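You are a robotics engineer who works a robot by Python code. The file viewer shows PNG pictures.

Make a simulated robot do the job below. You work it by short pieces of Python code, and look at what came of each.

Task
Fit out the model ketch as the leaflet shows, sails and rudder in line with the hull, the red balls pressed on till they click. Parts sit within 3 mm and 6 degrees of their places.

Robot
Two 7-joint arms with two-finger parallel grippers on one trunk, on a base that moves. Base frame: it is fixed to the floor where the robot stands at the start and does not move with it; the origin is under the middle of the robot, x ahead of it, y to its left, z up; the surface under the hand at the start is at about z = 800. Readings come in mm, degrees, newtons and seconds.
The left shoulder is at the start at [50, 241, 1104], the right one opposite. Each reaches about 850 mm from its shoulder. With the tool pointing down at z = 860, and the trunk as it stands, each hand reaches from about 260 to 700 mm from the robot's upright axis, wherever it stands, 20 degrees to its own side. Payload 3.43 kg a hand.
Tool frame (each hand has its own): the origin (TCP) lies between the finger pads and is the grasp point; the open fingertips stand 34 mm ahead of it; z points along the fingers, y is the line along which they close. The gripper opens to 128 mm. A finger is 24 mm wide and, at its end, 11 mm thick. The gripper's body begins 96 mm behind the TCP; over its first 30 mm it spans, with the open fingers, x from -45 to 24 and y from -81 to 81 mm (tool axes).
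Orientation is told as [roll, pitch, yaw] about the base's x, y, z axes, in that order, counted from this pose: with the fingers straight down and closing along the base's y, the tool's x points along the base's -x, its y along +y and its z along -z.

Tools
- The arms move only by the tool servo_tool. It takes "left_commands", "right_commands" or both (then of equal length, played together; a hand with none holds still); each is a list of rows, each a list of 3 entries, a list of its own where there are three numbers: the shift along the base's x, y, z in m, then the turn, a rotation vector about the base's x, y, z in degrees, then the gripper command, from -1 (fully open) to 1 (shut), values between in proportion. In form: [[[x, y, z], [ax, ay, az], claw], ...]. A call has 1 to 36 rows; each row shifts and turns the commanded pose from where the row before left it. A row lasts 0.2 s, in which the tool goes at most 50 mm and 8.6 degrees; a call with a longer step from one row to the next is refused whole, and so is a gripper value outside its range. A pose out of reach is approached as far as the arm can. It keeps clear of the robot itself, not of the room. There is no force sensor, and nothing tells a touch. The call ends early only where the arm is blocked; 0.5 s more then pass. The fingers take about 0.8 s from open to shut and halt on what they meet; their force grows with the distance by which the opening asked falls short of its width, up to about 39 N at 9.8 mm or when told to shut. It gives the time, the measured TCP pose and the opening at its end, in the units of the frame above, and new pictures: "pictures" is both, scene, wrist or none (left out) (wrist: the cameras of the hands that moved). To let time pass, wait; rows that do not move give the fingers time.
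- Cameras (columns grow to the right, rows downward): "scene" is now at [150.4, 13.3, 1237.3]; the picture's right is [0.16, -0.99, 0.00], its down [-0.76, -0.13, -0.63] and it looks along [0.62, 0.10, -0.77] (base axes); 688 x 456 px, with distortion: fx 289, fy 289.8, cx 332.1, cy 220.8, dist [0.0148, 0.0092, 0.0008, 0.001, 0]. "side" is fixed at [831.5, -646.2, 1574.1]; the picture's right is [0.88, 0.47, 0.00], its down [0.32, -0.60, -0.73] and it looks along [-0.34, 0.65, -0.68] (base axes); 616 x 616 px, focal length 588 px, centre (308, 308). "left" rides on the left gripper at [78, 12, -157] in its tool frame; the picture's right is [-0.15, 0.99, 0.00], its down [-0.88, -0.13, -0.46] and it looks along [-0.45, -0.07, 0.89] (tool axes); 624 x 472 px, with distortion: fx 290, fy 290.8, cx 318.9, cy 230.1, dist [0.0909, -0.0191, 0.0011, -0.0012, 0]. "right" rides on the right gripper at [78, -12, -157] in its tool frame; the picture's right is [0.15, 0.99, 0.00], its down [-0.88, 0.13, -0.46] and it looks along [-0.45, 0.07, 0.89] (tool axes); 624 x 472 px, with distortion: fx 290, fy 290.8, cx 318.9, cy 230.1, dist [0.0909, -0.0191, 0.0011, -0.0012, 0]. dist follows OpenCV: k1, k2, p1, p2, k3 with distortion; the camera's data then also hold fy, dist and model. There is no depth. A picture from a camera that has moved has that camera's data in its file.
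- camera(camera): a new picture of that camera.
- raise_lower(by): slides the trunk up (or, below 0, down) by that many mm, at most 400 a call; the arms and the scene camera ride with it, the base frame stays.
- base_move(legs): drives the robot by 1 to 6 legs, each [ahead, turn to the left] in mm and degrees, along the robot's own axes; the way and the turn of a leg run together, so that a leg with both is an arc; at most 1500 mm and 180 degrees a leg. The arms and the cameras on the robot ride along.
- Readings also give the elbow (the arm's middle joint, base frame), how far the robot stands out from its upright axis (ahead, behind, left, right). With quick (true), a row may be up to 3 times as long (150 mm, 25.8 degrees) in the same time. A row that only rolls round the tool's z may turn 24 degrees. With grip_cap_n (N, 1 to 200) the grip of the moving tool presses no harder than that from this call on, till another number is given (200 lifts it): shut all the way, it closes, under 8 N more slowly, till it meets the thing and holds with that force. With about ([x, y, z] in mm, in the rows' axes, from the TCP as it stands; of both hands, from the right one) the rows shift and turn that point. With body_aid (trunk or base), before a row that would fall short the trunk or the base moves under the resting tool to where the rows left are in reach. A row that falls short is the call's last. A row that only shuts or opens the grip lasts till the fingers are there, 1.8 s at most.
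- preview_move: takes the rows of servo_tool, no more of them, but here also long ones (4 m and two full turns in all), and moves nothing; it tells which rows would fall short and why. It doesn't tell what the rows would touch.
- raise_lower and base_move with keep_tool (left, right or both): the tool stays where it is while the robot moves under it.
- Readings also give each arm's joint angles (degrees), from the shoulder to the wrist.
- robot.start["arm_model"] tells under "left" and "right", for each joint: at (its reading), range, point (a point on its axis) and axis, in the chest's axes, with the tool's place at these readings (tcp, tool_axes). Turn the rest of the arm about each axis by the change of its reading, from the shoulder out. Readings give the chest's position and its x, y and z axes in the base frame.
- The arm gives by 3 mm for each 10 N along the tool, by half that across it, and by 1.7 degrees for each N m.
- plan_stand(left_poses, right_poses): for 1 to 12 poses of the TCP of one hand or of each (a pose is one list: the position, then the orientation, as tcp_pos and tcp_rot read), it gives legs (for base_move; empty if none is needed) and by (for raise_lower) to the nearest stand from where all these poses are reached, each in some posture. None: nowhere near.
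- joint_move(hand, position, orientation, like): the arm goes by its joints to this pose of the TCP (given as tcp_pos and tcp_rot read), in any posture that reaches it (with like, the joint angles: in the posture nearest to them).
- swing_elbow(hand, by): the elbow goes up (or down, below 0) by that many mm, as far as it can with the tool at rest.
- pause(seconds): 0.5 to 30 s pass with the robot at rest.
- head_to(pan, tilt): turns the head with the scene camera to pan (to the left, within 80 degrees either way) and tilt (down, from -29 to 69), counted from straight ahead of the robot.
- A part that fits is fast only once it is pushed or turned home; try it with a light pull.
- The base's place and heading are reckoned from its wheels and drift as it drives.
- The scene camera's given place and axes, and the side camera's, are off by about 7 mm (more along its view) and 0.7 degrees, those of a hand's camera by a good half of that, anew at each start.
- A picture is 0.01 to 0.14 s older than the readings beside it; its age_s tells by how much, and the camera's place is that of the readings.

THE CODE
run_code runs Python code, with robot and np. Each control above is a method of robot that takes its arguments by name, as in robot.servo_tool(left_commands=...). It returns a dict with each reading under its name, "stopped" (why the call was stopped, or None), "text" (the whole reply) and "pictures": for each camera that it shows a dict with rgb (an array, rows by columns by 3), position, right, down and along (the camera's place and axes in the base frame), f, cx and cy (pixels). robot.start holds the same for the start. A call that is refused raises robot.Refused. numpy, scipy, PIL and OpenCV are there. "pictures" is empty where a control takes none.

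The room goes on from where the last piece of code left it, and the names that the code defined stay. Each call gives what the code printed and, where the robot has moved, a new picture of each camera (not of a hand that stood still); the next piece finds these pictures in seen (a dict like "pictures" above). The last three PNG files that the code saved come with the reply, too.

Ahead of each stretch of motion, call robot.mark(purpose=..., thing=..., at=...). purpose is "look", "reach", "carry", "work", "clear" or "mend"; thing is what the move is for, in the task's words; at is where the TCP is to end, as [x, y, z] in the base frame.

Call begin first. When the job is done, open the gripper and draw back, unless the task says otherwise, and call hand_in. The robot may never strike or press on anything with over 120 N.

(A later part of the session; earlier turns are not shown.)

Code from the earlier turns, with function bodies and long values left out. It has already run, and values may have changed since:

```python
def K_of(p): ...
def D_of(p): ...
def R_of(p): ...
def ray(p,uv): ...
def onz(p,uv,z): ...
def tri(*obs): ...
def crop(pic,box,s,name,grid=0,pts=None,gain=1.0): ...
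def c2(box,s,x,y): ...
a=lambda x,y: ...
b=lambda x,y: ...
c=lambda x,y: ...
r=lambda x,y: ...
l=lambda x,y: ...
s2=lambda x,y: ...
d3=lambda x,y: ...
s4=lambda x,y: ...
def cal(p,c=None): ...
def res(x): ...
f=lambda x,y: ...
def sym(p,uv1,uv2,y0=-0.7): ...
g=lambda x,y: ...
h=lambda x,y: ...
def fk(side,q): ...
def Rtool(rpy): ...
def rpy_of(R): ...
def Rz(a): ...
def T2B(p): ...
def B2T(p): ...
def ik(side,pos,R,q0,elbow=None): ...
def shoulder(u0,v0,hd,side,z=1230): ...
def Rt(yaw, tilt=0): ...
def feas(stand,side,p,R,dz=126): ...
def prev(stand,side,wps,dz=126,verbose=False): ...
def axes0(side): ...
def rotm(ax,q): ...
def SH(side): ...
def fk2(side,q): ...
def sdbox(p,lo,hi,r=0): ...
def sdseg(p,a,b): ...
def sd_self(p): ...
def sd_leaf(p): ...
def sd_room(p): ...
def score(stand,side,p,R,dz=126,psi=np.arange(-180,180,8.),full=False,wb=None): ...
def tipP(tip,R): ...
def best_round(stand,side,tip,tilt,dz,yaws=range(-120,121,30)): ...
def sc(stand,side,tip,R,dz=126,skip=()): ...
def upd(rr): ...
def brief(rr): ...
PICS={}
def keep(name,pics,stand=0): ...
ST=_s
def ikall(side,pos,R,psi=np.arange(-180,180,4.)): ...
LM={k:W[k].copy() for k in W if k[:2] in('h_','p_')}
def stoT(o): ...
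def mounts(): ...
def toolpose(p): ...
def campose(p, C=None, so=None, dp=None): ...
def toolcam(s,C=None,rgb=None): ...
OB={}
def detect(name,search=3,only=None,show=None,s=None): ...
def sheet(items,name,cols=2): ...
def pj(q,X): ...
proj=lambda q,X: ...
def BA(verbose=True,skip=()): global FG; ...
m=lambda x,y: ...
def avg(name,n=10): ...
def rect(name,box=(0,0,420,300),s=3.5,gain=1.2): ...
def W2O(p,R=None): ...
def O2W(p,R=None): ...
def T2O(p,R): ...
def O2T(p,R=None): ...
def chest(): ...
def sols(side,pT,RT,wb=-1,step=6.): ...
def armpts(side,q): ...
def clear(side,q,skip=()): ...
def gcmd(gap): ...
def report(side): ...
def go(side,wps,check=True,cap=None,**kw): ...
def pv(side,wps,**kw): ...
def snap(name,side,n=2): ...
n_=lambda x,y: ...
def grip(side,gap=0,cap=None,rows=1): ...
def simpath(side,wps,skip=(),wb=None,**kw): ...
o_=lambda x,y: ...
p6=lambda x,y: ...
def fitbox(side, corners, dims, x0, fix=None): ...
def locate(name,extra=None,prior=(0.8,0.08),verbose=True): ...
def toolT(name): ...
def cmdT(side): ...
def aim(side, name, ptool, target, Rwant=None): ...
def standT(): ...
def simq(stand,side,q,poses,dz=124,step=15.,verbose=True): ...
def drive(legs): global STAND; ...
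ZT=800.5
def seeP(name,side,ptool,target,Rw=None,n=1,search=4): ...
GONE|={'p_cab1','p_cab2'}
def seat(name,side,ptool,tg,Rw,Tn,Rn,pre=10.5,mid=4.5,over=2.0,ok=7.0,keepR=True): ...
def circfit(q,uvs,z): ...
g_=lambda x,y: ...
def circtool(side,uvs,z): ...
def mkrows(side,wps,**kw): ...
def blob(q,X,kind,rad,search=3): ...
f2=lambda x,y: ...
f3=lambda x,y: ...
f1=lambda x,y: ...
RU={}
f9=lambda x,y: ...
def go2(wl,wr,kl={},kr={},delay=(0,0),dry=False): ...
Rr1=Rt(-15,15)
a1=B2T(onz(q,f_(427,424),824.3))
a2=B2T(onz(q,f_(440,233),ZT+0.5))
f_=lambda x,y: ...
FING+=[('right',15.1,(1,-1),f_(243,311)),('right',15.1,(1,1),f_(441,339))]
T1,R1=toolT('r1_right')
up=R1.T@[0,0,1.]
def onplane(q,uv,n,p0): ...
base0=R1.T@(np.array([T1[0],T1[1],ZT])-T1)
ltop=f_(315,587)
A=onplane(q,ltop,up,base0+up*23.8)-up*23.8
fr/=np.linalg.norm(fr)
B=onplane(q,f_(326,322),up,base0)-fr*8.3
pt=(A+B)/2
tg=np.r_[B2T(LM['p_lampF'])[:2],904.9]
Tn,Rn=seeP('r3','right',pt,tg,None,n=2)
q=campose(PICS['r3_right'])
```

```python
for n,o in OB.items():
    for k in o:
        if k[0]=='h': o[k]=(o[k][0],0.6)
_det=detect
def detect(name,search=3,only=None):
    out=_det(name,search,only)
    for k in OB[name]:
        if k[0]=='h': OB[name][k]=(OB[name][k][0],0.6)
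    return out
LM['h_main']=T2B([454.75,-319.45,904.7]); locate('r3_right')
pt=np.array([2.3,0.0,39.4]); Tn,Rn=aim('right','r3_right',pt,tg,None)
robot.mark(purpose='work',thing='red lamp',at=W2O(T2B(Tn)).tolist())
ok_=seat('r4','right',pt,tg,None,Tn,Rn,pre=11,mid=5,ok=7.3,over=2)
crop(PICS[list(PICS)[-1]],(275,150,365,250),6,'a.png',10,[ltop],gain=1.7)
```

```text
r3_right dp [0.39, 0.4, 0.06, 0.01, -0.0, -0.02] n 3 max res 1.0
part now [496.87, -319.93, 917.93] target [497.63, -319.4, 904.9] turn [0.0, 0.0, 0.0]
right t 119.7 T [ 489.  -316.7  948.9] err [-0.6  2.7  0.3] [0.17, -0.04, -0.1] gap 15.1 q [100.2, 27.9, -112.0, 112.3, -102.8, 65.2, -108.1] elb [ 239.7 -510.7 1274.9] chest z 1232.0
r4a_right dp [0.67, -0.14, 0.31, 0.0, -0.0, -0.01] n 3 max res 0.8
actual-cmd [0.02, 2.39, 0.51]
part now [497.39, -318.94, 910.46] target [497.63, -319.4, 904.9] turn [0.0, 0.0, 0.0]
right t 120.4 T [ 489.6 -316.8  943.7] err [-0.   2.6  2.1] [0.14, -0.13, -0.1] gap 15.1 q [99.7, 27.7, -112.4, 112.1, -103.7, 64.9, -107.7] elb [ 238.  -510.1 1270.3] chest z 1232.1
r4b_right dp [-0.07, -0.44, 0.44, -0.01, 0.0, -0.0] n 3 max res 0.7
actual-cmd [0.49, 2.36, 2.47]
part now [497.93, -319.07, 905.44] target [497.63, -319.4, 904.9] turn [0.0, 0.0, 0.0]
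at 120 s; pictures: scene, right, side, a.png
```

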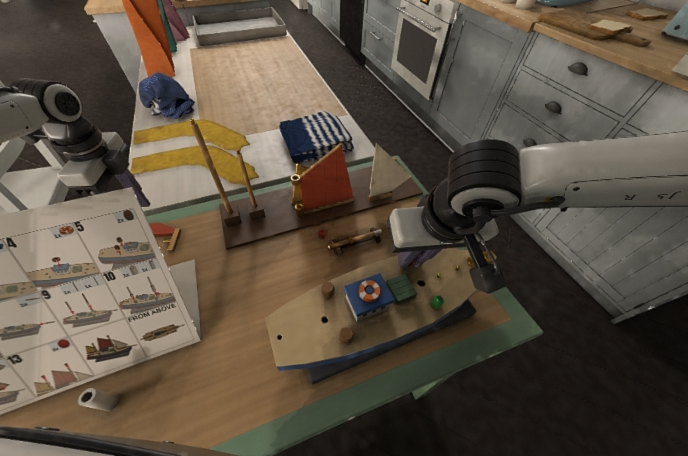

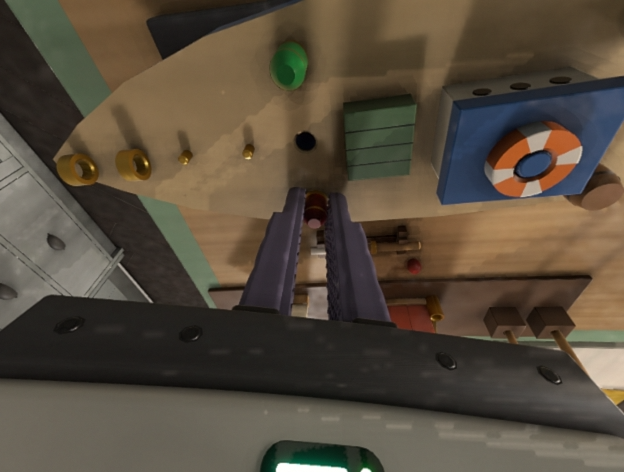

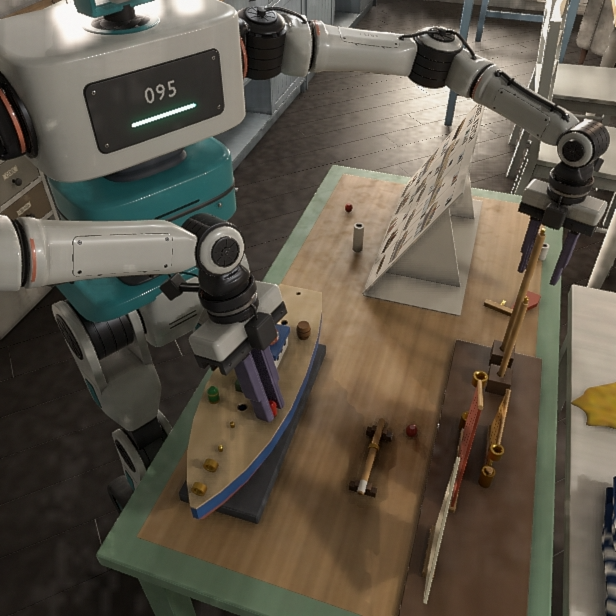

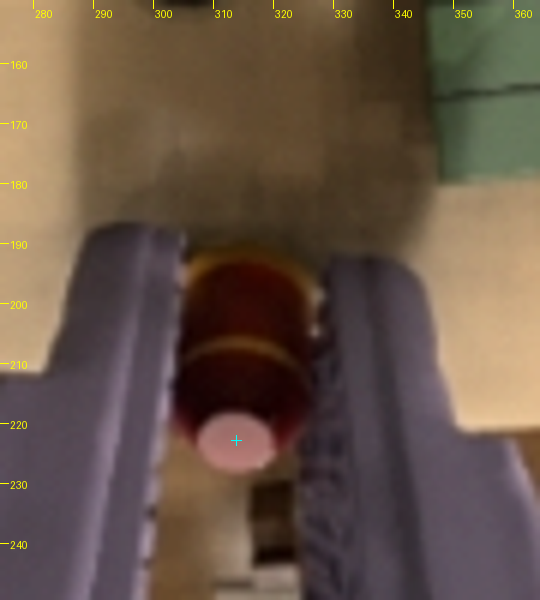

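```python
f_=lambda x,y:c2((200,140),7,x,y); q=campose(PICS['r0_left']); qa=campose(PICS['h1_left']); qb=campose(PICS['h0_left'])
for k,u0,u1 in [('bFB',(661,253),(508,396)),('bAB',(948,203),(517,528)),('bAM',(993,390),(412,508)),('bFT',(765,745),(196,312)),('tAT',(889,801),(153,352)),('tAB',(877,737),(205,367))]:
    X,e_=tri((q,f_(*u0)),(qa,f1(*u1))); RU[k]=B2T(X); print(k,RU[k],e_,B2T(onz(q,f_(*u0),808)))
bl={k:B2T(onz(q,f_(*u),808)) for k,u in dict(FB=(661,253),AB=(948,203),AM=(993,390),FT=(765,745)).items()}
rd=bl['FB']-bl['FT']; rd/=np.linalg.norm(rd); ra=np.array([rd[1],-rd[0],0]); rh=np.degrees(np.arctan2(ra[1],ra[0])); print(rh)
for k in bl: print(k,round((bl[k]-bl['FT'])@ra,1),round((bl[k]-bl['FT'])@rd,1))
H=standT(); print(H)
for hp,hh in [((620,-200,1050),-60),((600,-190,1030),-60),((620,-170,1030),-50),((590,-220,1030),-70)]:
    RLh=Rt(hh,90); print(hp,hh,score(H,'left',tipP(hp,RLh),RLh,128,full=True,wb=-1))
    tp=np.array(hp)+[0,0,52]+Rz(hh-90)@[37,0,0]
    for y in(hh-90,hh+90): print('   R',y,score(H,'right',tipP(tp,Rt(y)),Rt(y),128,full=True,wb=1))
for y in(-90,90): print('place',y,score(H,'right',tipP((453.6,-64.6,906),Rt(y)),Rt(y),128,full=True,wb=1))
```

```text
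bFB [839.1 185.9 807.1] [0.7 0.7] [839.  185.5 808. ]
bAB [872.4 175.1 808.2] [0.1 0.1] [872.4 175.1 808. ]
bAM [866.9 150.7 808.5] [0.9 0.9] [867.2 151.4 808. ]
bFT [818.8 121.2 811.3] [0.3 0.3] [817.6 119.1 808. ]
tAT [828.6 103.4 807.5] [0.3 0.3] [828.7 103.4 808. ]
tAB [832.  113.9 807.9] [0.6 0.6] [831.8 113.3 808. ]
-17.841049305798464
FB 0.0 69.7
AB 35.0 70.1
AM 37.3 45.8
FT 0.0 0.0
(np.float64(145.462430420739), np.float64(-23.22390098446111), np.float64(-31.024866633426157))
(620, -200, 1050) -60 (np.float64(32.50287638069901), array([  5. ,  48.4, -39.4, 133.2, -33.3, -28.4,  70.7]), {'jm': np.float64(32.50287638069901), 'cs': np.float64(100.17483877657168), 'cr': np.float64(115.60489041416088), 'hs': np.float64(44.575110126776025), 'elb': array([ 456.8,  331.5, 1018.2])})
   R -150 (np.float64(34.612155529265834), array([105.9,  -3.4, -86.4,  61.9, -77. ,  99.6,   5.9]), {'jm': np.float64(46.05681998874627), 'cs': np.float64(34.612155529265834), 'cr': np.float64(350.0219158167978), 'hs': np.float64(223.5144525175898), 'elb': array([ 337.5, -375.5, 1317.3])})
   R 30 (np.float64(14.413106589622402), array([ 135.1,  -15.5, -138.2,   61.9,  -20. ,   75.3,  164.7]), {'jm': np.float64(21.888138807814585), 'cs': np.float64(14.413106589622402), 'cr': np.float64(358.9795944322783), 'hs': np.float64(223.5144525175898), 'elb': array([ 300.9, -286.8, 1430. ])})
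(600, -190, 1030) -60 (np.float64(31.1258154554736), array([  8.2,  54.1, -50.8, 133.6, -50.5, -33.7,  88.3]), {'jm': np.float64(31.1258154554736), 'cs': np.float64(81.13705290787433), 'cr': np.float64(109.09703839950782), 'hs': np.float64(33.005717301321184), 'elb': array([ 471.8,  344.2, 1040.8])})
   R -150 (np.float64(40.53426094890105), array([104.4,  -0.5, -87. ,  70.8, -77.3,  97.3,  11.5]), {'jm': np.float64(53.04786458659845), 'cs': np.float64(40.53426094890105), 'cr': np.float64(345.4890226293009), 'hs': np.float64(207.8770947694655), 'elb': array([ 332.7, -390.8, 1309.4])})
   R 30 (np.float64(13.749615539722441), array([  95.4,   -2. ,  -74. ,   70.8,  -90. ,  106.7, -167.4]), {'jm': np.float64(13.749615539722441), 'cs': np.float64(39.38463558077544), 'cr': np.float64(306.2333912876976), 'hs': np.float64(207.8770947694655), 'elb': array([ 342.8, -388.3, 1266. ])})
(620, -170, 1030) -50 (np.float64(26.909766254966257), array([  3.8,  49.5, -48.5, 135. , -51. , -43.5,  82.7]), {'jm': np.float64(26.909766254966257), 'cs': np.float64(61.94548642537083), 'cr': np.float64(105.0222080674888), 'hs': np.float64(32.7424455590753), 'elb': array([ 452.6,  337.3, 1020.2])})
   R -140 (np.float64(28.807431937518103), array([100.1,  -6.9, -80.6,  61.5, -85. , 101.9,  -1.3]), {'jm': np.float64(39.20954538520749), 'cs': np.float64(28.807431937518103), 'cr': np.float64(325.50562198133065), 'hs': np.float64(218.04969006928934), 'elb': array([ 350.5, -361.6, 1288.3])})
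   R 40 (np.float64(16.337837080701533), array([ 127.1,  -13.1, -125.1,   61.5,  -36. ,   77.3,  164.9]), {'jm': np.float64(21.233401064503823), 'cs': np.float64(16.337837080701533), 'cr': np.float64(331.5839988821608), 'hs': np.float64(218.04969006928934), 'elb': array([ 318.1, -307.9, 1402.4])})
(590, -220, 1030) -70 (np.float64(24.387202919653298), array([  3.7,  47.3, -38.4, 128.7, -27.8, -14.8,  65.3]), {'jm': np.float64(45.966636797643446), 'cs': np.float64(112.8039863311331), 'cr': np.float64(101.48309236321802), 'hs': np.float64(24.387202919653298), 'elb': array([ 451.3,  330.3, 1013.6])})
   R -160 (np.float64(50.100368069398115), array([104.6,   4.5, -87.4,  75.7, -76.7,  97.1,  21.3]), {'jm': np.float64(53.81683891699828), 'cs': np.float64(50.100368069398115), 'cr': np.float64(349.2860406398348), 'hs': np.float64(213.18893367800308), 'elb': array([ 319.2, -414.2, 1310.6])})
   R 20 (np.float64(39.93848079682181), array([ 104.6,    4.5,  -87.4,   75.7,  -76.7,   97.1, -158.7]), {'jm': np.float64(39.93848079682181), 'cs': np.float64(50.100368069398115), 'cr': np.float64(349.2860406398348), 'hs': np.float64(197.42635549617103), 'elb': array([ 319.2, -414.2, 1310.6])})
place -90 (np.float64(23.95079834289257), array([ 83.5,  -9.6, -95.1,  96.1, -96.8,  86.7, -14.8]), {'jm': np.float64(40.055229962960226), 'cs': np.float64(23.95079834289257), 'cr': np.float64(224.0), 'hs': np.float64(56.6794690400354), 'elb': array([ 358.1, -349. , 1195.5])})
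place 90 (np.float64(23.272998317861152), array([  77.6,   -9.4,  -90.6,   96.1, -102.1,   92.7,  164.2]), {'jm': np.float64(23.272998317861152), 'cs': np.float64(23.382314543515463), 'cr': np.float64(205.77517067719214), 'hs': np.float64(56.6794690400354), 'elb': array([ 353.3, -347.9, 1166.1])})
at 120 s; pictures: none, as the robot has not moved
```

```python
Tc,Rc_=cmdT('right')
robot.mark(purpose='clear',thing='red lamp',at=W2O(T2B(Tc+[-8,3,45])).tolist())
grip('right',36)
gp=bl['FT']+ra*18.6+rd*50; hL=rh-90
Tn,Rn=aim('left','r0_left',np.zeros(3),[gp[0],gp[1],836.0],Rt(hL))
robot.mark(purpose='reach',thing='rudder',at=W2O(T2B(Tn)).tolist())
go2([(Tn,Rn)],[(Tc+[-6,2,50],Rc_),((480,-320,1080),Rt(-60,5))],dict(v=22),dict(v=35))
print(clear('left',ST['left_joint angles']))
grip('left',0,cap=15)
snap('r5','left',2); crop(PICS['r5_left'],(220,160,400,320),7,'a.png',10,gain=1.3); print(toolT('r5_left')[0])
```

```text
right t 121.1 T [ 489.6 -316.9  940.5] err [-0.   2.5 -1.1] [0.26, -0.06, 0.02] gap 36.1 q [99.4, 27.6, -112.6, 112.1, -104.1, 64.7, -107.5] elb [ 238.6 -509.4 1272.5] chest z 1231.9
part now [853.46, 170.26, 893.24] target [850.67, 161.05, 836.0] turn [0.29, -0.19, 0.77]
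left t 123.4 T [850.7 161.2 836.2] err [1.  1.8 3.4] [-0.54, 0.38, -0.6] gap 50.2 q [69.1, 56.6, -86.8, 53.7, 89.6, -71.7, -80.3] elb [ 593.6  277.3 1164.3] chest z 1230.9
right t 123.4 T [ 480.  -317.8 1080.4] err [0.  2.2 0.4] [0.14, -0.04, 0.21] gap 36.1 q [112.7, 24.5, -102.1, 101.6, -75.0, 84.9, -76.8] elb [ 237.  -490.8 1339.5] chest z 1230.9
{'leaf': 14, 'table': 128, 'hull': 332, 'main': 301, 'jib': 485, 'mastL': 137, 'mastS': 198}
left t 124.8 T [850.8 161.3 836.2] err [1.  1.9 3.4] [-0.54, 0.38, -0.6] gap 36.1 q [69.0, 56.6, -86.8, 53.7, 89.6, -71.7, -80.3] elb [ 593.6  277.3 1164.3] chest z 1230.9
[850.6 161.2 835.8]
at 125 s; pictures: scene, right, left, side, a.png
```

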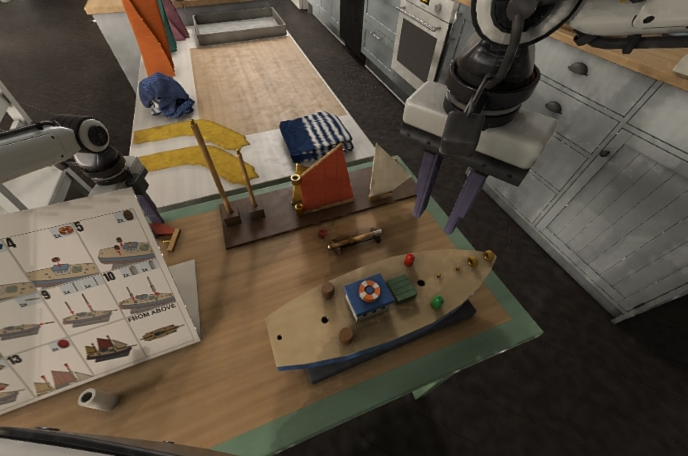

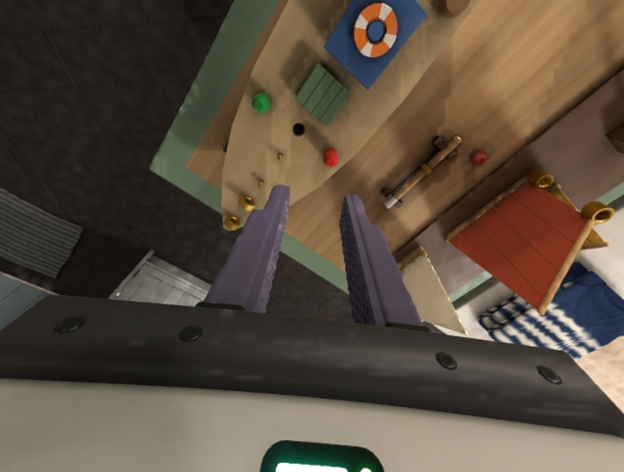

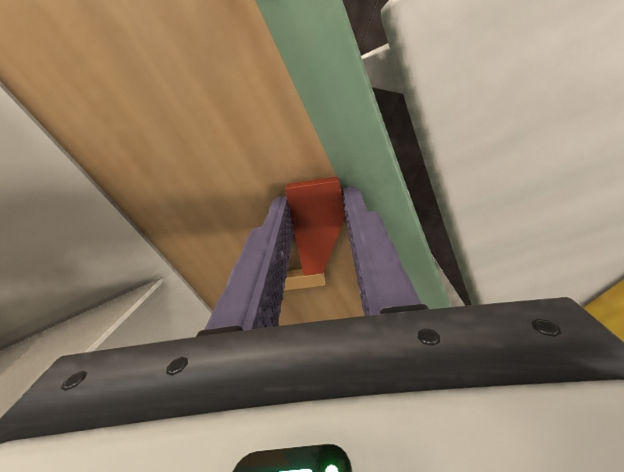

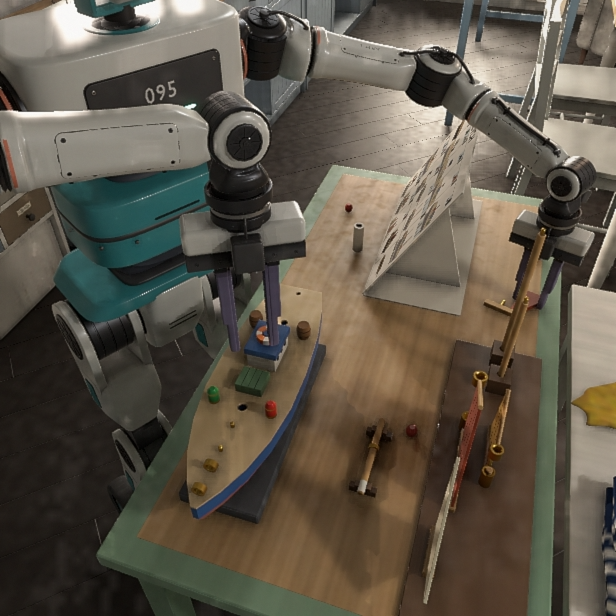

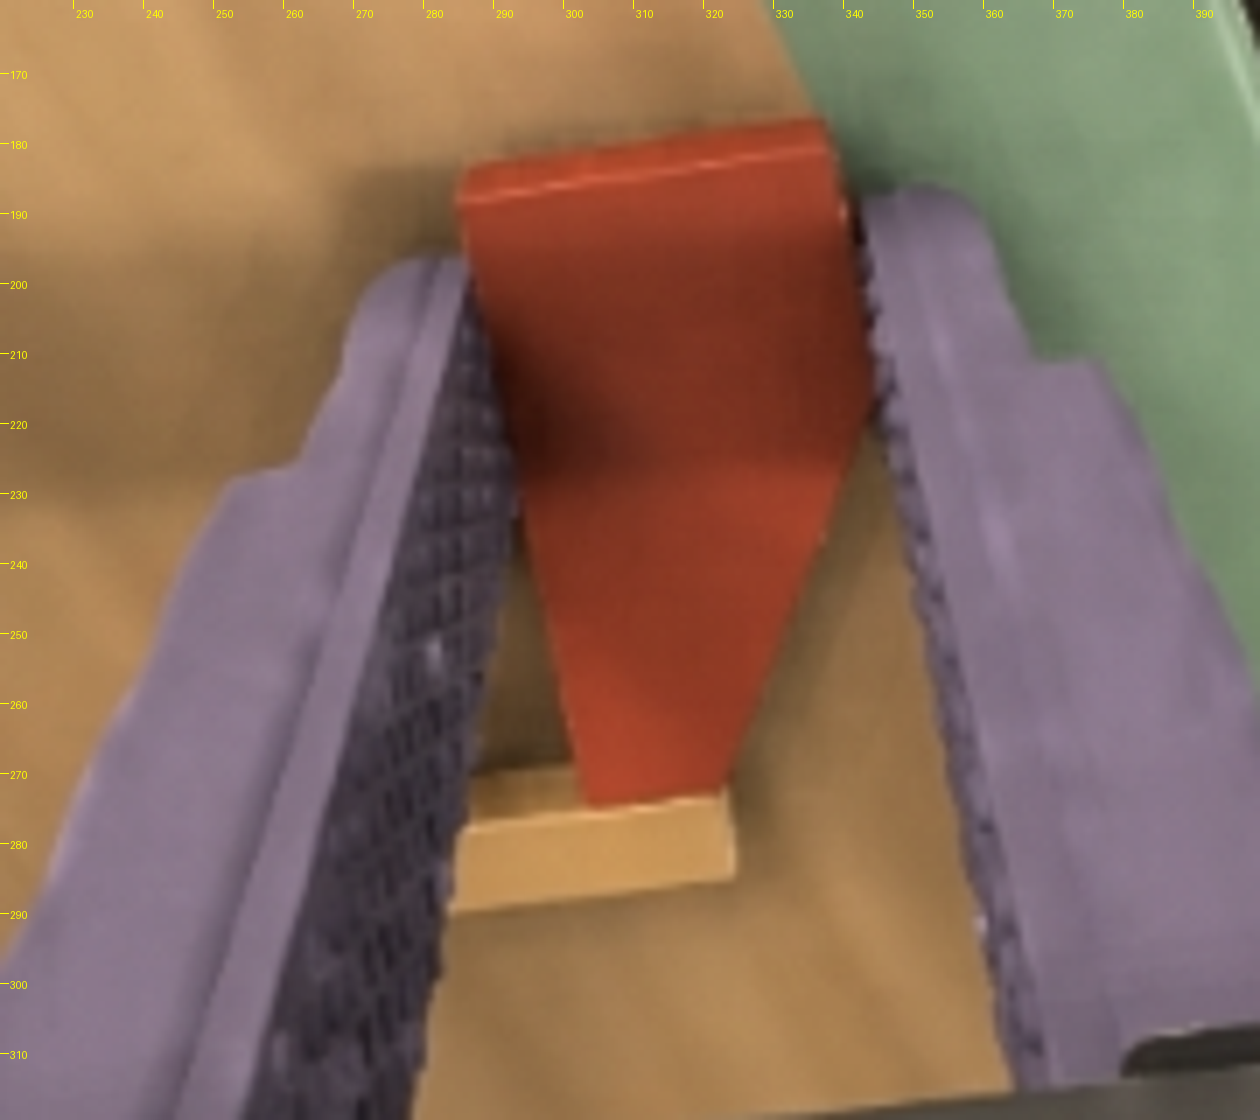

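```python
f5=lambda x,y:c2((220,160),7,x,y); qt=toolcam('left'); zt=835.8-808.3
tp={k:onz(qt,f5(*u),zt) for k,u in dict(FB=(458,207),AB=(832,148),AM=(876,392),FT=(586,808),tAB=(727,793),tAT=(738,878)).items()}
for k in tp: print(k,tp[k])
q=campose(PICS['r0_left'])
for nm,u in dict(pintip=(606,645),pinroot=(630,748),tAT=(889,801),tAB=(877,737)).items():
    X=B2T(onz(q,f_(*u),804.5 if 'pin' in nm else 808.5)); print(nm,round((X-bl['FT'])@ra,1),round((X-bl['FT'])@rd,1))
X=B2T(onz(qa,f1(82,55),808.8)); X2=B2T(onz(qa,f1(153,352),808.8)); X3=B2T(onz(qa,f1(225,228),804.6)); print('len',(X2-X)@ra,'pin from aft',(X2-X3)@ra)
hh=-62; hp=np.array([600,-200,1040.]); RLh=Rt(hh,90); Tc,Rc_=cmdT('left')
wl=[(Tc+[0,0,130],Rc_),((830,120,1125),Rt(-100,12)),((725,-40,1140),Rt(-80,38)),((635,-145,1085),Rt(-66,72)),(tipP(hp,RLh),RLh)]
simpath('left',wl,v=42); pv('left',wl,v=42)
```

```text
FB [ 18.7 -18.4  27.5]
AB [19.1 16.8 27.5]
AM [-6.  18.2 27.5]
FT [-50.5 -18.6  27.5]
tAB [-50.9  -3.1  27.5]
tAT [-62.4  -3.5  27.5]
pintip -18.8 16.9
pinroot -19.0 0.6
tAT 15.4 -11.3
tAB 15.3 -1.0
len 63.45509955475093 pin from aft 33.928118835886124
[849.8 159.5 854.3] [ 71.9  58.1 -88.   57.2  88.9 -73.6 -77.4] leaf 28
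[849.7 159.4 940.5] [ 81.1  62.2 -86.4  63.7  87.8 -84.3 -75.1] leaf 79
[ 842.2  144.4 1024.5] [ 90.5  63.7 -85.   65.7  92.  -93.5 -71.4] leaf 102
[ 831.9  123.9 1107.3] [  96.5   62.4  -78.3   64.    95.1 -102.8  -66. ] leaf 159
[ 792.6   63.1 1130.3] [ 94.4  67.3 -73.8  79.3 103.4 -95.3 -46.7] leaf 156
[ 745.5   -8.8 1137.1] [ 92.3  72.2 -73.9  97.7 107.2 -78.1 -26.1] mastL 144
[ 703.6  -64.9 1126.9] [ 86.1  77.3 -74.1 115.4 100.2 -55.6  -8.8] leaf 99
[ 665.9 -109.  1103.9] [ 77.5  79.6 -78.8 130.1  69.2 -32.   20.1] leaf 73
[ 627.2 -148.6 1078. ] [ 48.6  71.8 -67.5 137.7   4.4 -31.7  69.3] leaf 93
[ 592.1 -166.  1047.1] [ 22.3  60.  -59.3 135.5 -39.1 -35.2  87.6] hull 55
[ 584. -170. 1040.] [ 17.2  56.5 -57.7 133.7 -48.2 -35.   90.8] hull 37
[ 584. -170. 1040.] [ 17.2  56.5 -57.7 133.7 -48.2 -35.   90.8] hull 37
21 every row is in reach
at 125 s; pictures: scene, side
```

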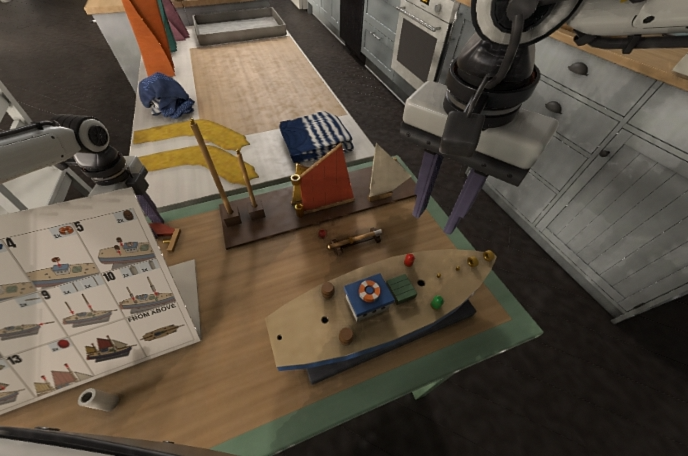

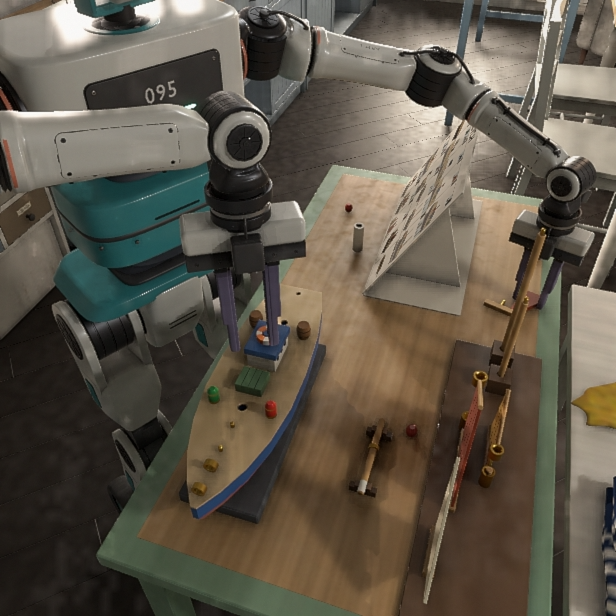

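```python
hp=np.array([600,-200,1050.]); wl[-1]=(tipP(hp,RLh),RLh); wl[-2]=((635,-145,1092),Rt(-66,72))
PINL=np.array([-50.6,-37.6,31.5])     # pin root in the left tool frame
pr_=tipP(hp,RLh)+np.array([1,2,3])+RLh@PINL; print(pr_)
RRh=Rt(hh-90); wr=[((490,-310,1180),Rt(-95)),(pr_+[0,0,35.5+55]-[0,2.2,0],RRh)]
robot.mark(purpose='carry',thing='rudder',at=W2O(T2B(wl[-1][0])).tolist())
go2(wl,wr,dict(v=42),dict(v=30,gap=40),delay=(0,8))
snap('r6','right',2); snap('r6','left',1)
TL,RL_=toolT('r6_left'); q=campose(PICS['r6_right'])
mod=np.array([[-62.2,-3.4,27.5],[-62.2,-3.4,35.5],[-62.2,-67.4,27.5],[-62.2,-67.4,35.5]])
crop(PICS['r6_right'],(220,80,420,280),6,'a.png',10,proj(q,[T2B(TL+RL_@x) for x in mod]),gain=1.4)
crop(PICS['r6_left'],(220,160,400,320),5,'b.png',10,[f5(*u) for u in[(458,207),(832,148),(586,808),(738,878)]],gain=1.3)
```

```text
[ 566.6 -213.4 1103.6]
left t 129.8 T [ 583.  -167.  1053.2] err [-1.1  2.9  3.2] [-0.24, -0.55, -0.39] gap 36.0 q [18.2, 58.3, -57.7, 135.6, -47.1, -35.4, 90.7] elb [ 497.8  342.7 1066.8] chest z 1230.9
right t 129.8 T [ 567.8 -212.9 1193.6] err [ 1.2  2.7 -0.5] [-0.31, -0.05, 0.01] gap 40.2 q [125.2, -3.7, -105.3, 62.7, -51.5, 92.4, 3.3] elb [ 303.4 -356.8 1405.4] chest z 1230.9
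at 130 s; pictures: scene, right, left, side, a.png, b.png
```

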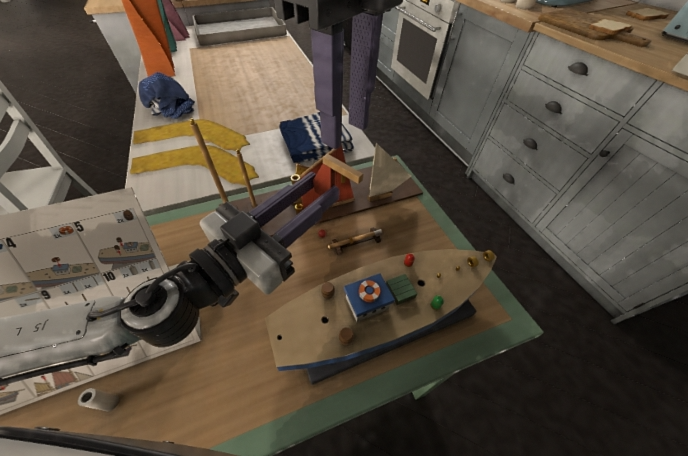

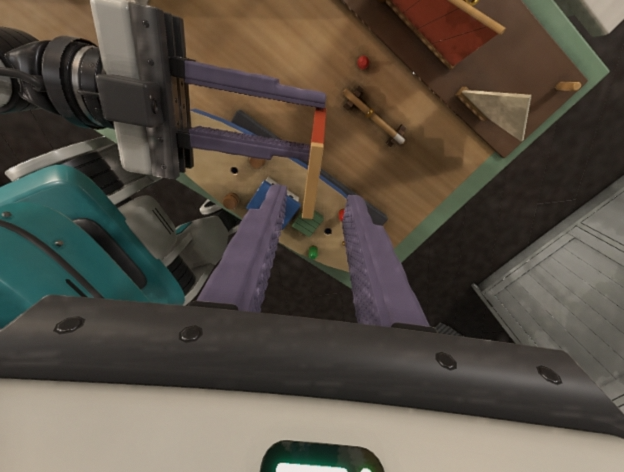

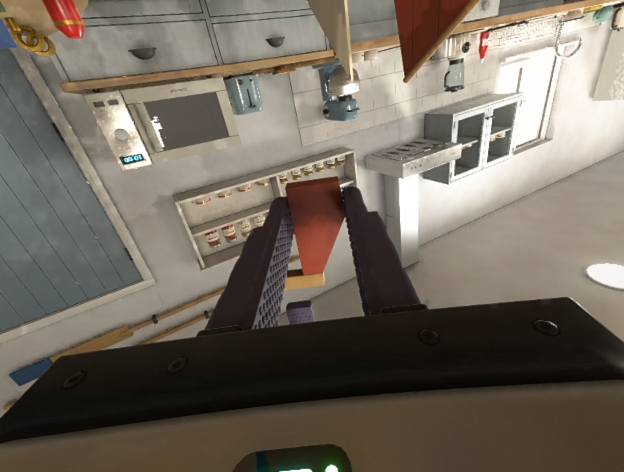

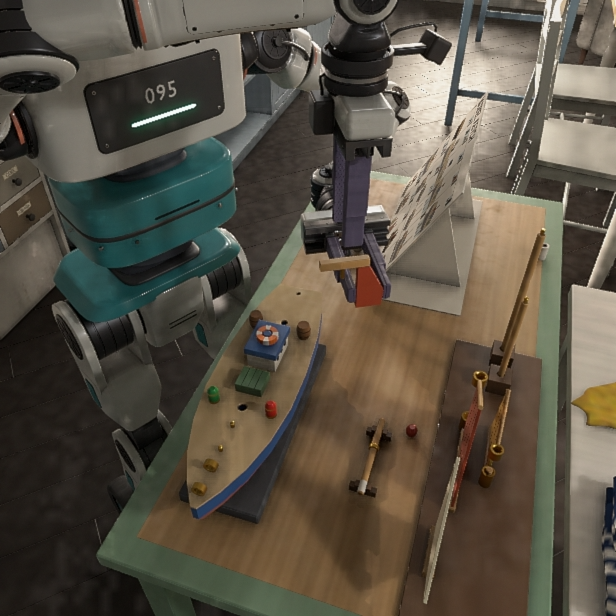

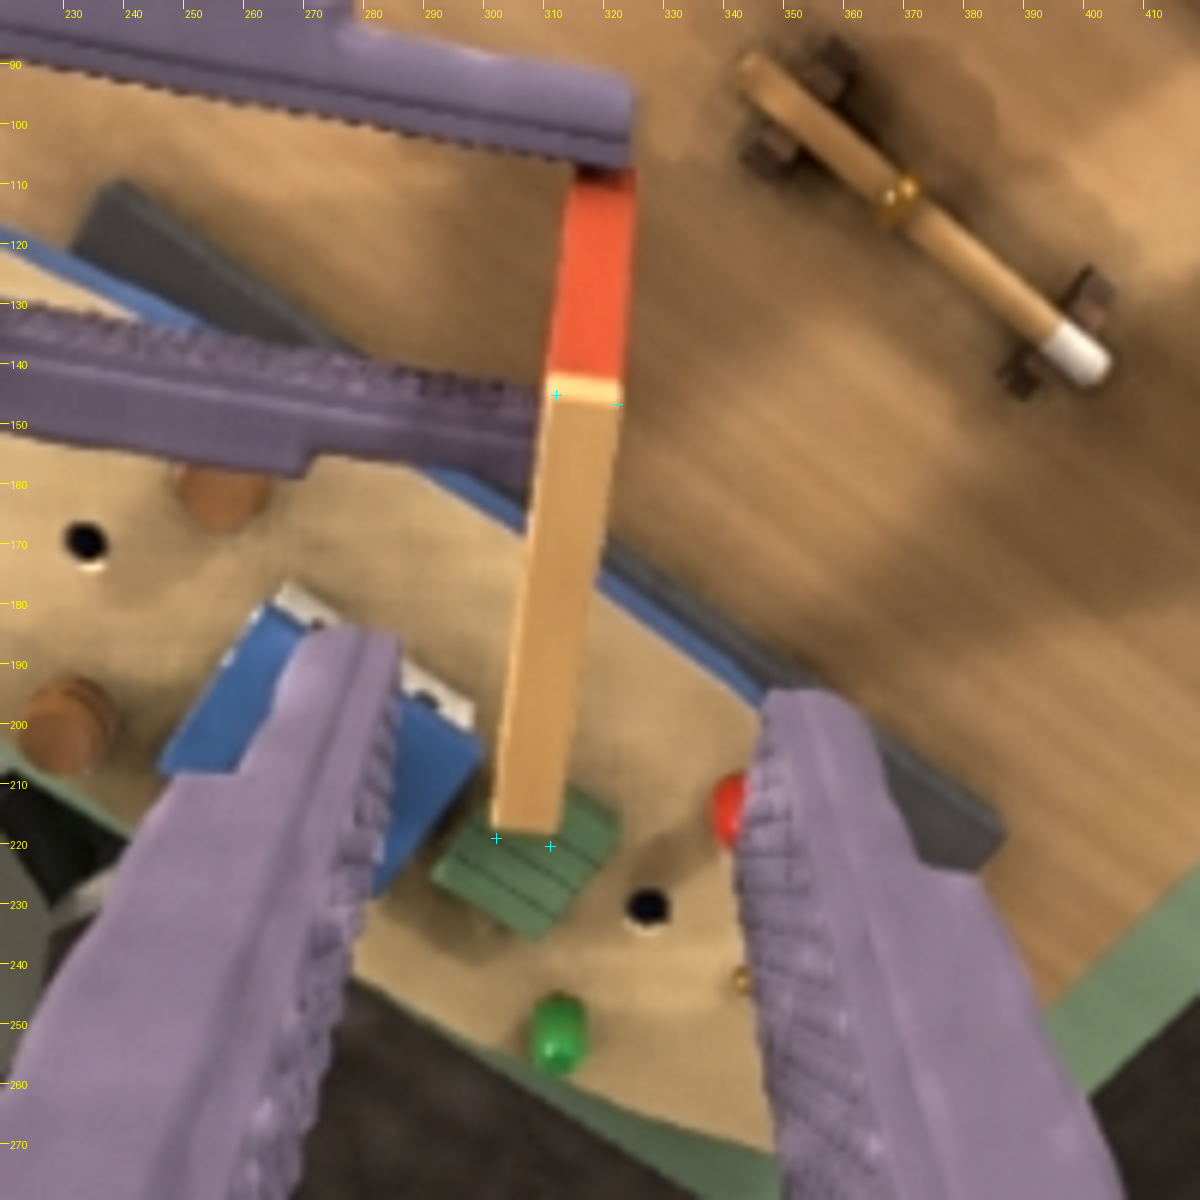

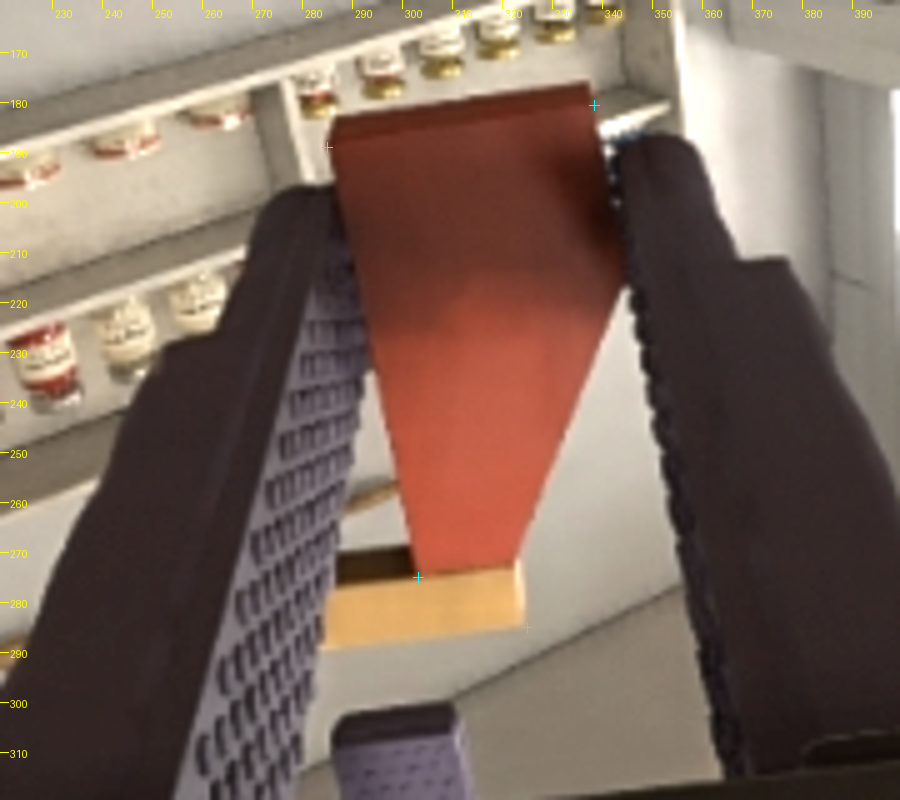

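```python
f6=lambda x,y:c2((220,80),6,x,y); q=campose(PICS['r6_right']); ztop=(TL+RL_@[-62.0,-35,31.5])[2]; print(ztop)
cs_=[B2T(onz(q,f6(*u),ztop)) for u in[(549,394),(622,402),(560,835),(497,828)]]
aft=(cs_[0]+cs_[1])/2; fr=(cs_[2]+cs_[3])/2; fd=(fr-aft)/np.linalg.norm(fr-aft); fy=np.degrees(np.arctan2(fd[1],fd[0])); print(aft,fr,np.linalg.norm(fr-aft),np.linalg.norm(cs_[0]-cs_[1]),np.linalg.norm(cs_[2]-cs_[3]),fy)
print('left model',TL+RL_@[-62,-3.4,31.5],TL+RL_@[-62,-67.4,31.5],np.round(RL_@[-1,0,0],3).tolist())
pinx=aft+fd*34.2
Tn,Rn=aim('right','r6_right',np.array([0,0,34.]),[pinx[0],pinx[1],ztop-9.5],Rt(fy))
robot.mark(purpose='reach',thing='rudder',at=W2O(T2B(Tn)).tolist())
go('right',[(Tn,Rn)],v=22,gap=26)
grip('right',0,cap=25)
snap('r7','right',2); snap('r7','left',2)
crop(PICS['r7_right'],(260,110,380,290),6,'a.png',10,gain=1.4)
crop(PICS['r7_left'],(250,160,380,320),6,'b.png',10,[f5(*u) for u in[(458,207),(832,148),(586,808),(738,878)]],gain=1.3)
```

```text
1115.680921747478
[ 593.9 -195.8 1115.7] [ 539.1 -225.3 1115.7] 62.2541086882531 9.503729218662263 9.281786255249807 -151.7134978258339
left model [ 593.8 -196.  1115.9] [ 537.1 -225.7 1115.4] [-0.011, 0.004, 1.0]
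part now [567.37, -213.3, 1159.38] target [563.76, -212.0, 1106.18] turn [0.23, 0.12, 0.31]
right t 131.3 T [ 563.3 -213.3 1140.2] err [ 0.2  1.2 -0.7] [-0.23, -0.12, 0.09] gap 28.2 q [121.4, -1.6, -107.3, 70.5, -54.4, 85.5, 6.2] elb [ 307.5 -372.  1387.1] chest z 1230.9
right t 133.0 T [ 564.3 -211.7 1140.8] err [ 1.2  2.8 -0.1] [-0.18, -0.21, -0.01] gap 9.2 q [121.3, -1.7, -107.3, 70.3, -54.4, 85.5, 6.3] elb [ 308.7 -373.9 1387. ] chest z 1230.9
at 133 s; pictures: scene, right, left, side, a.png, b.png
```

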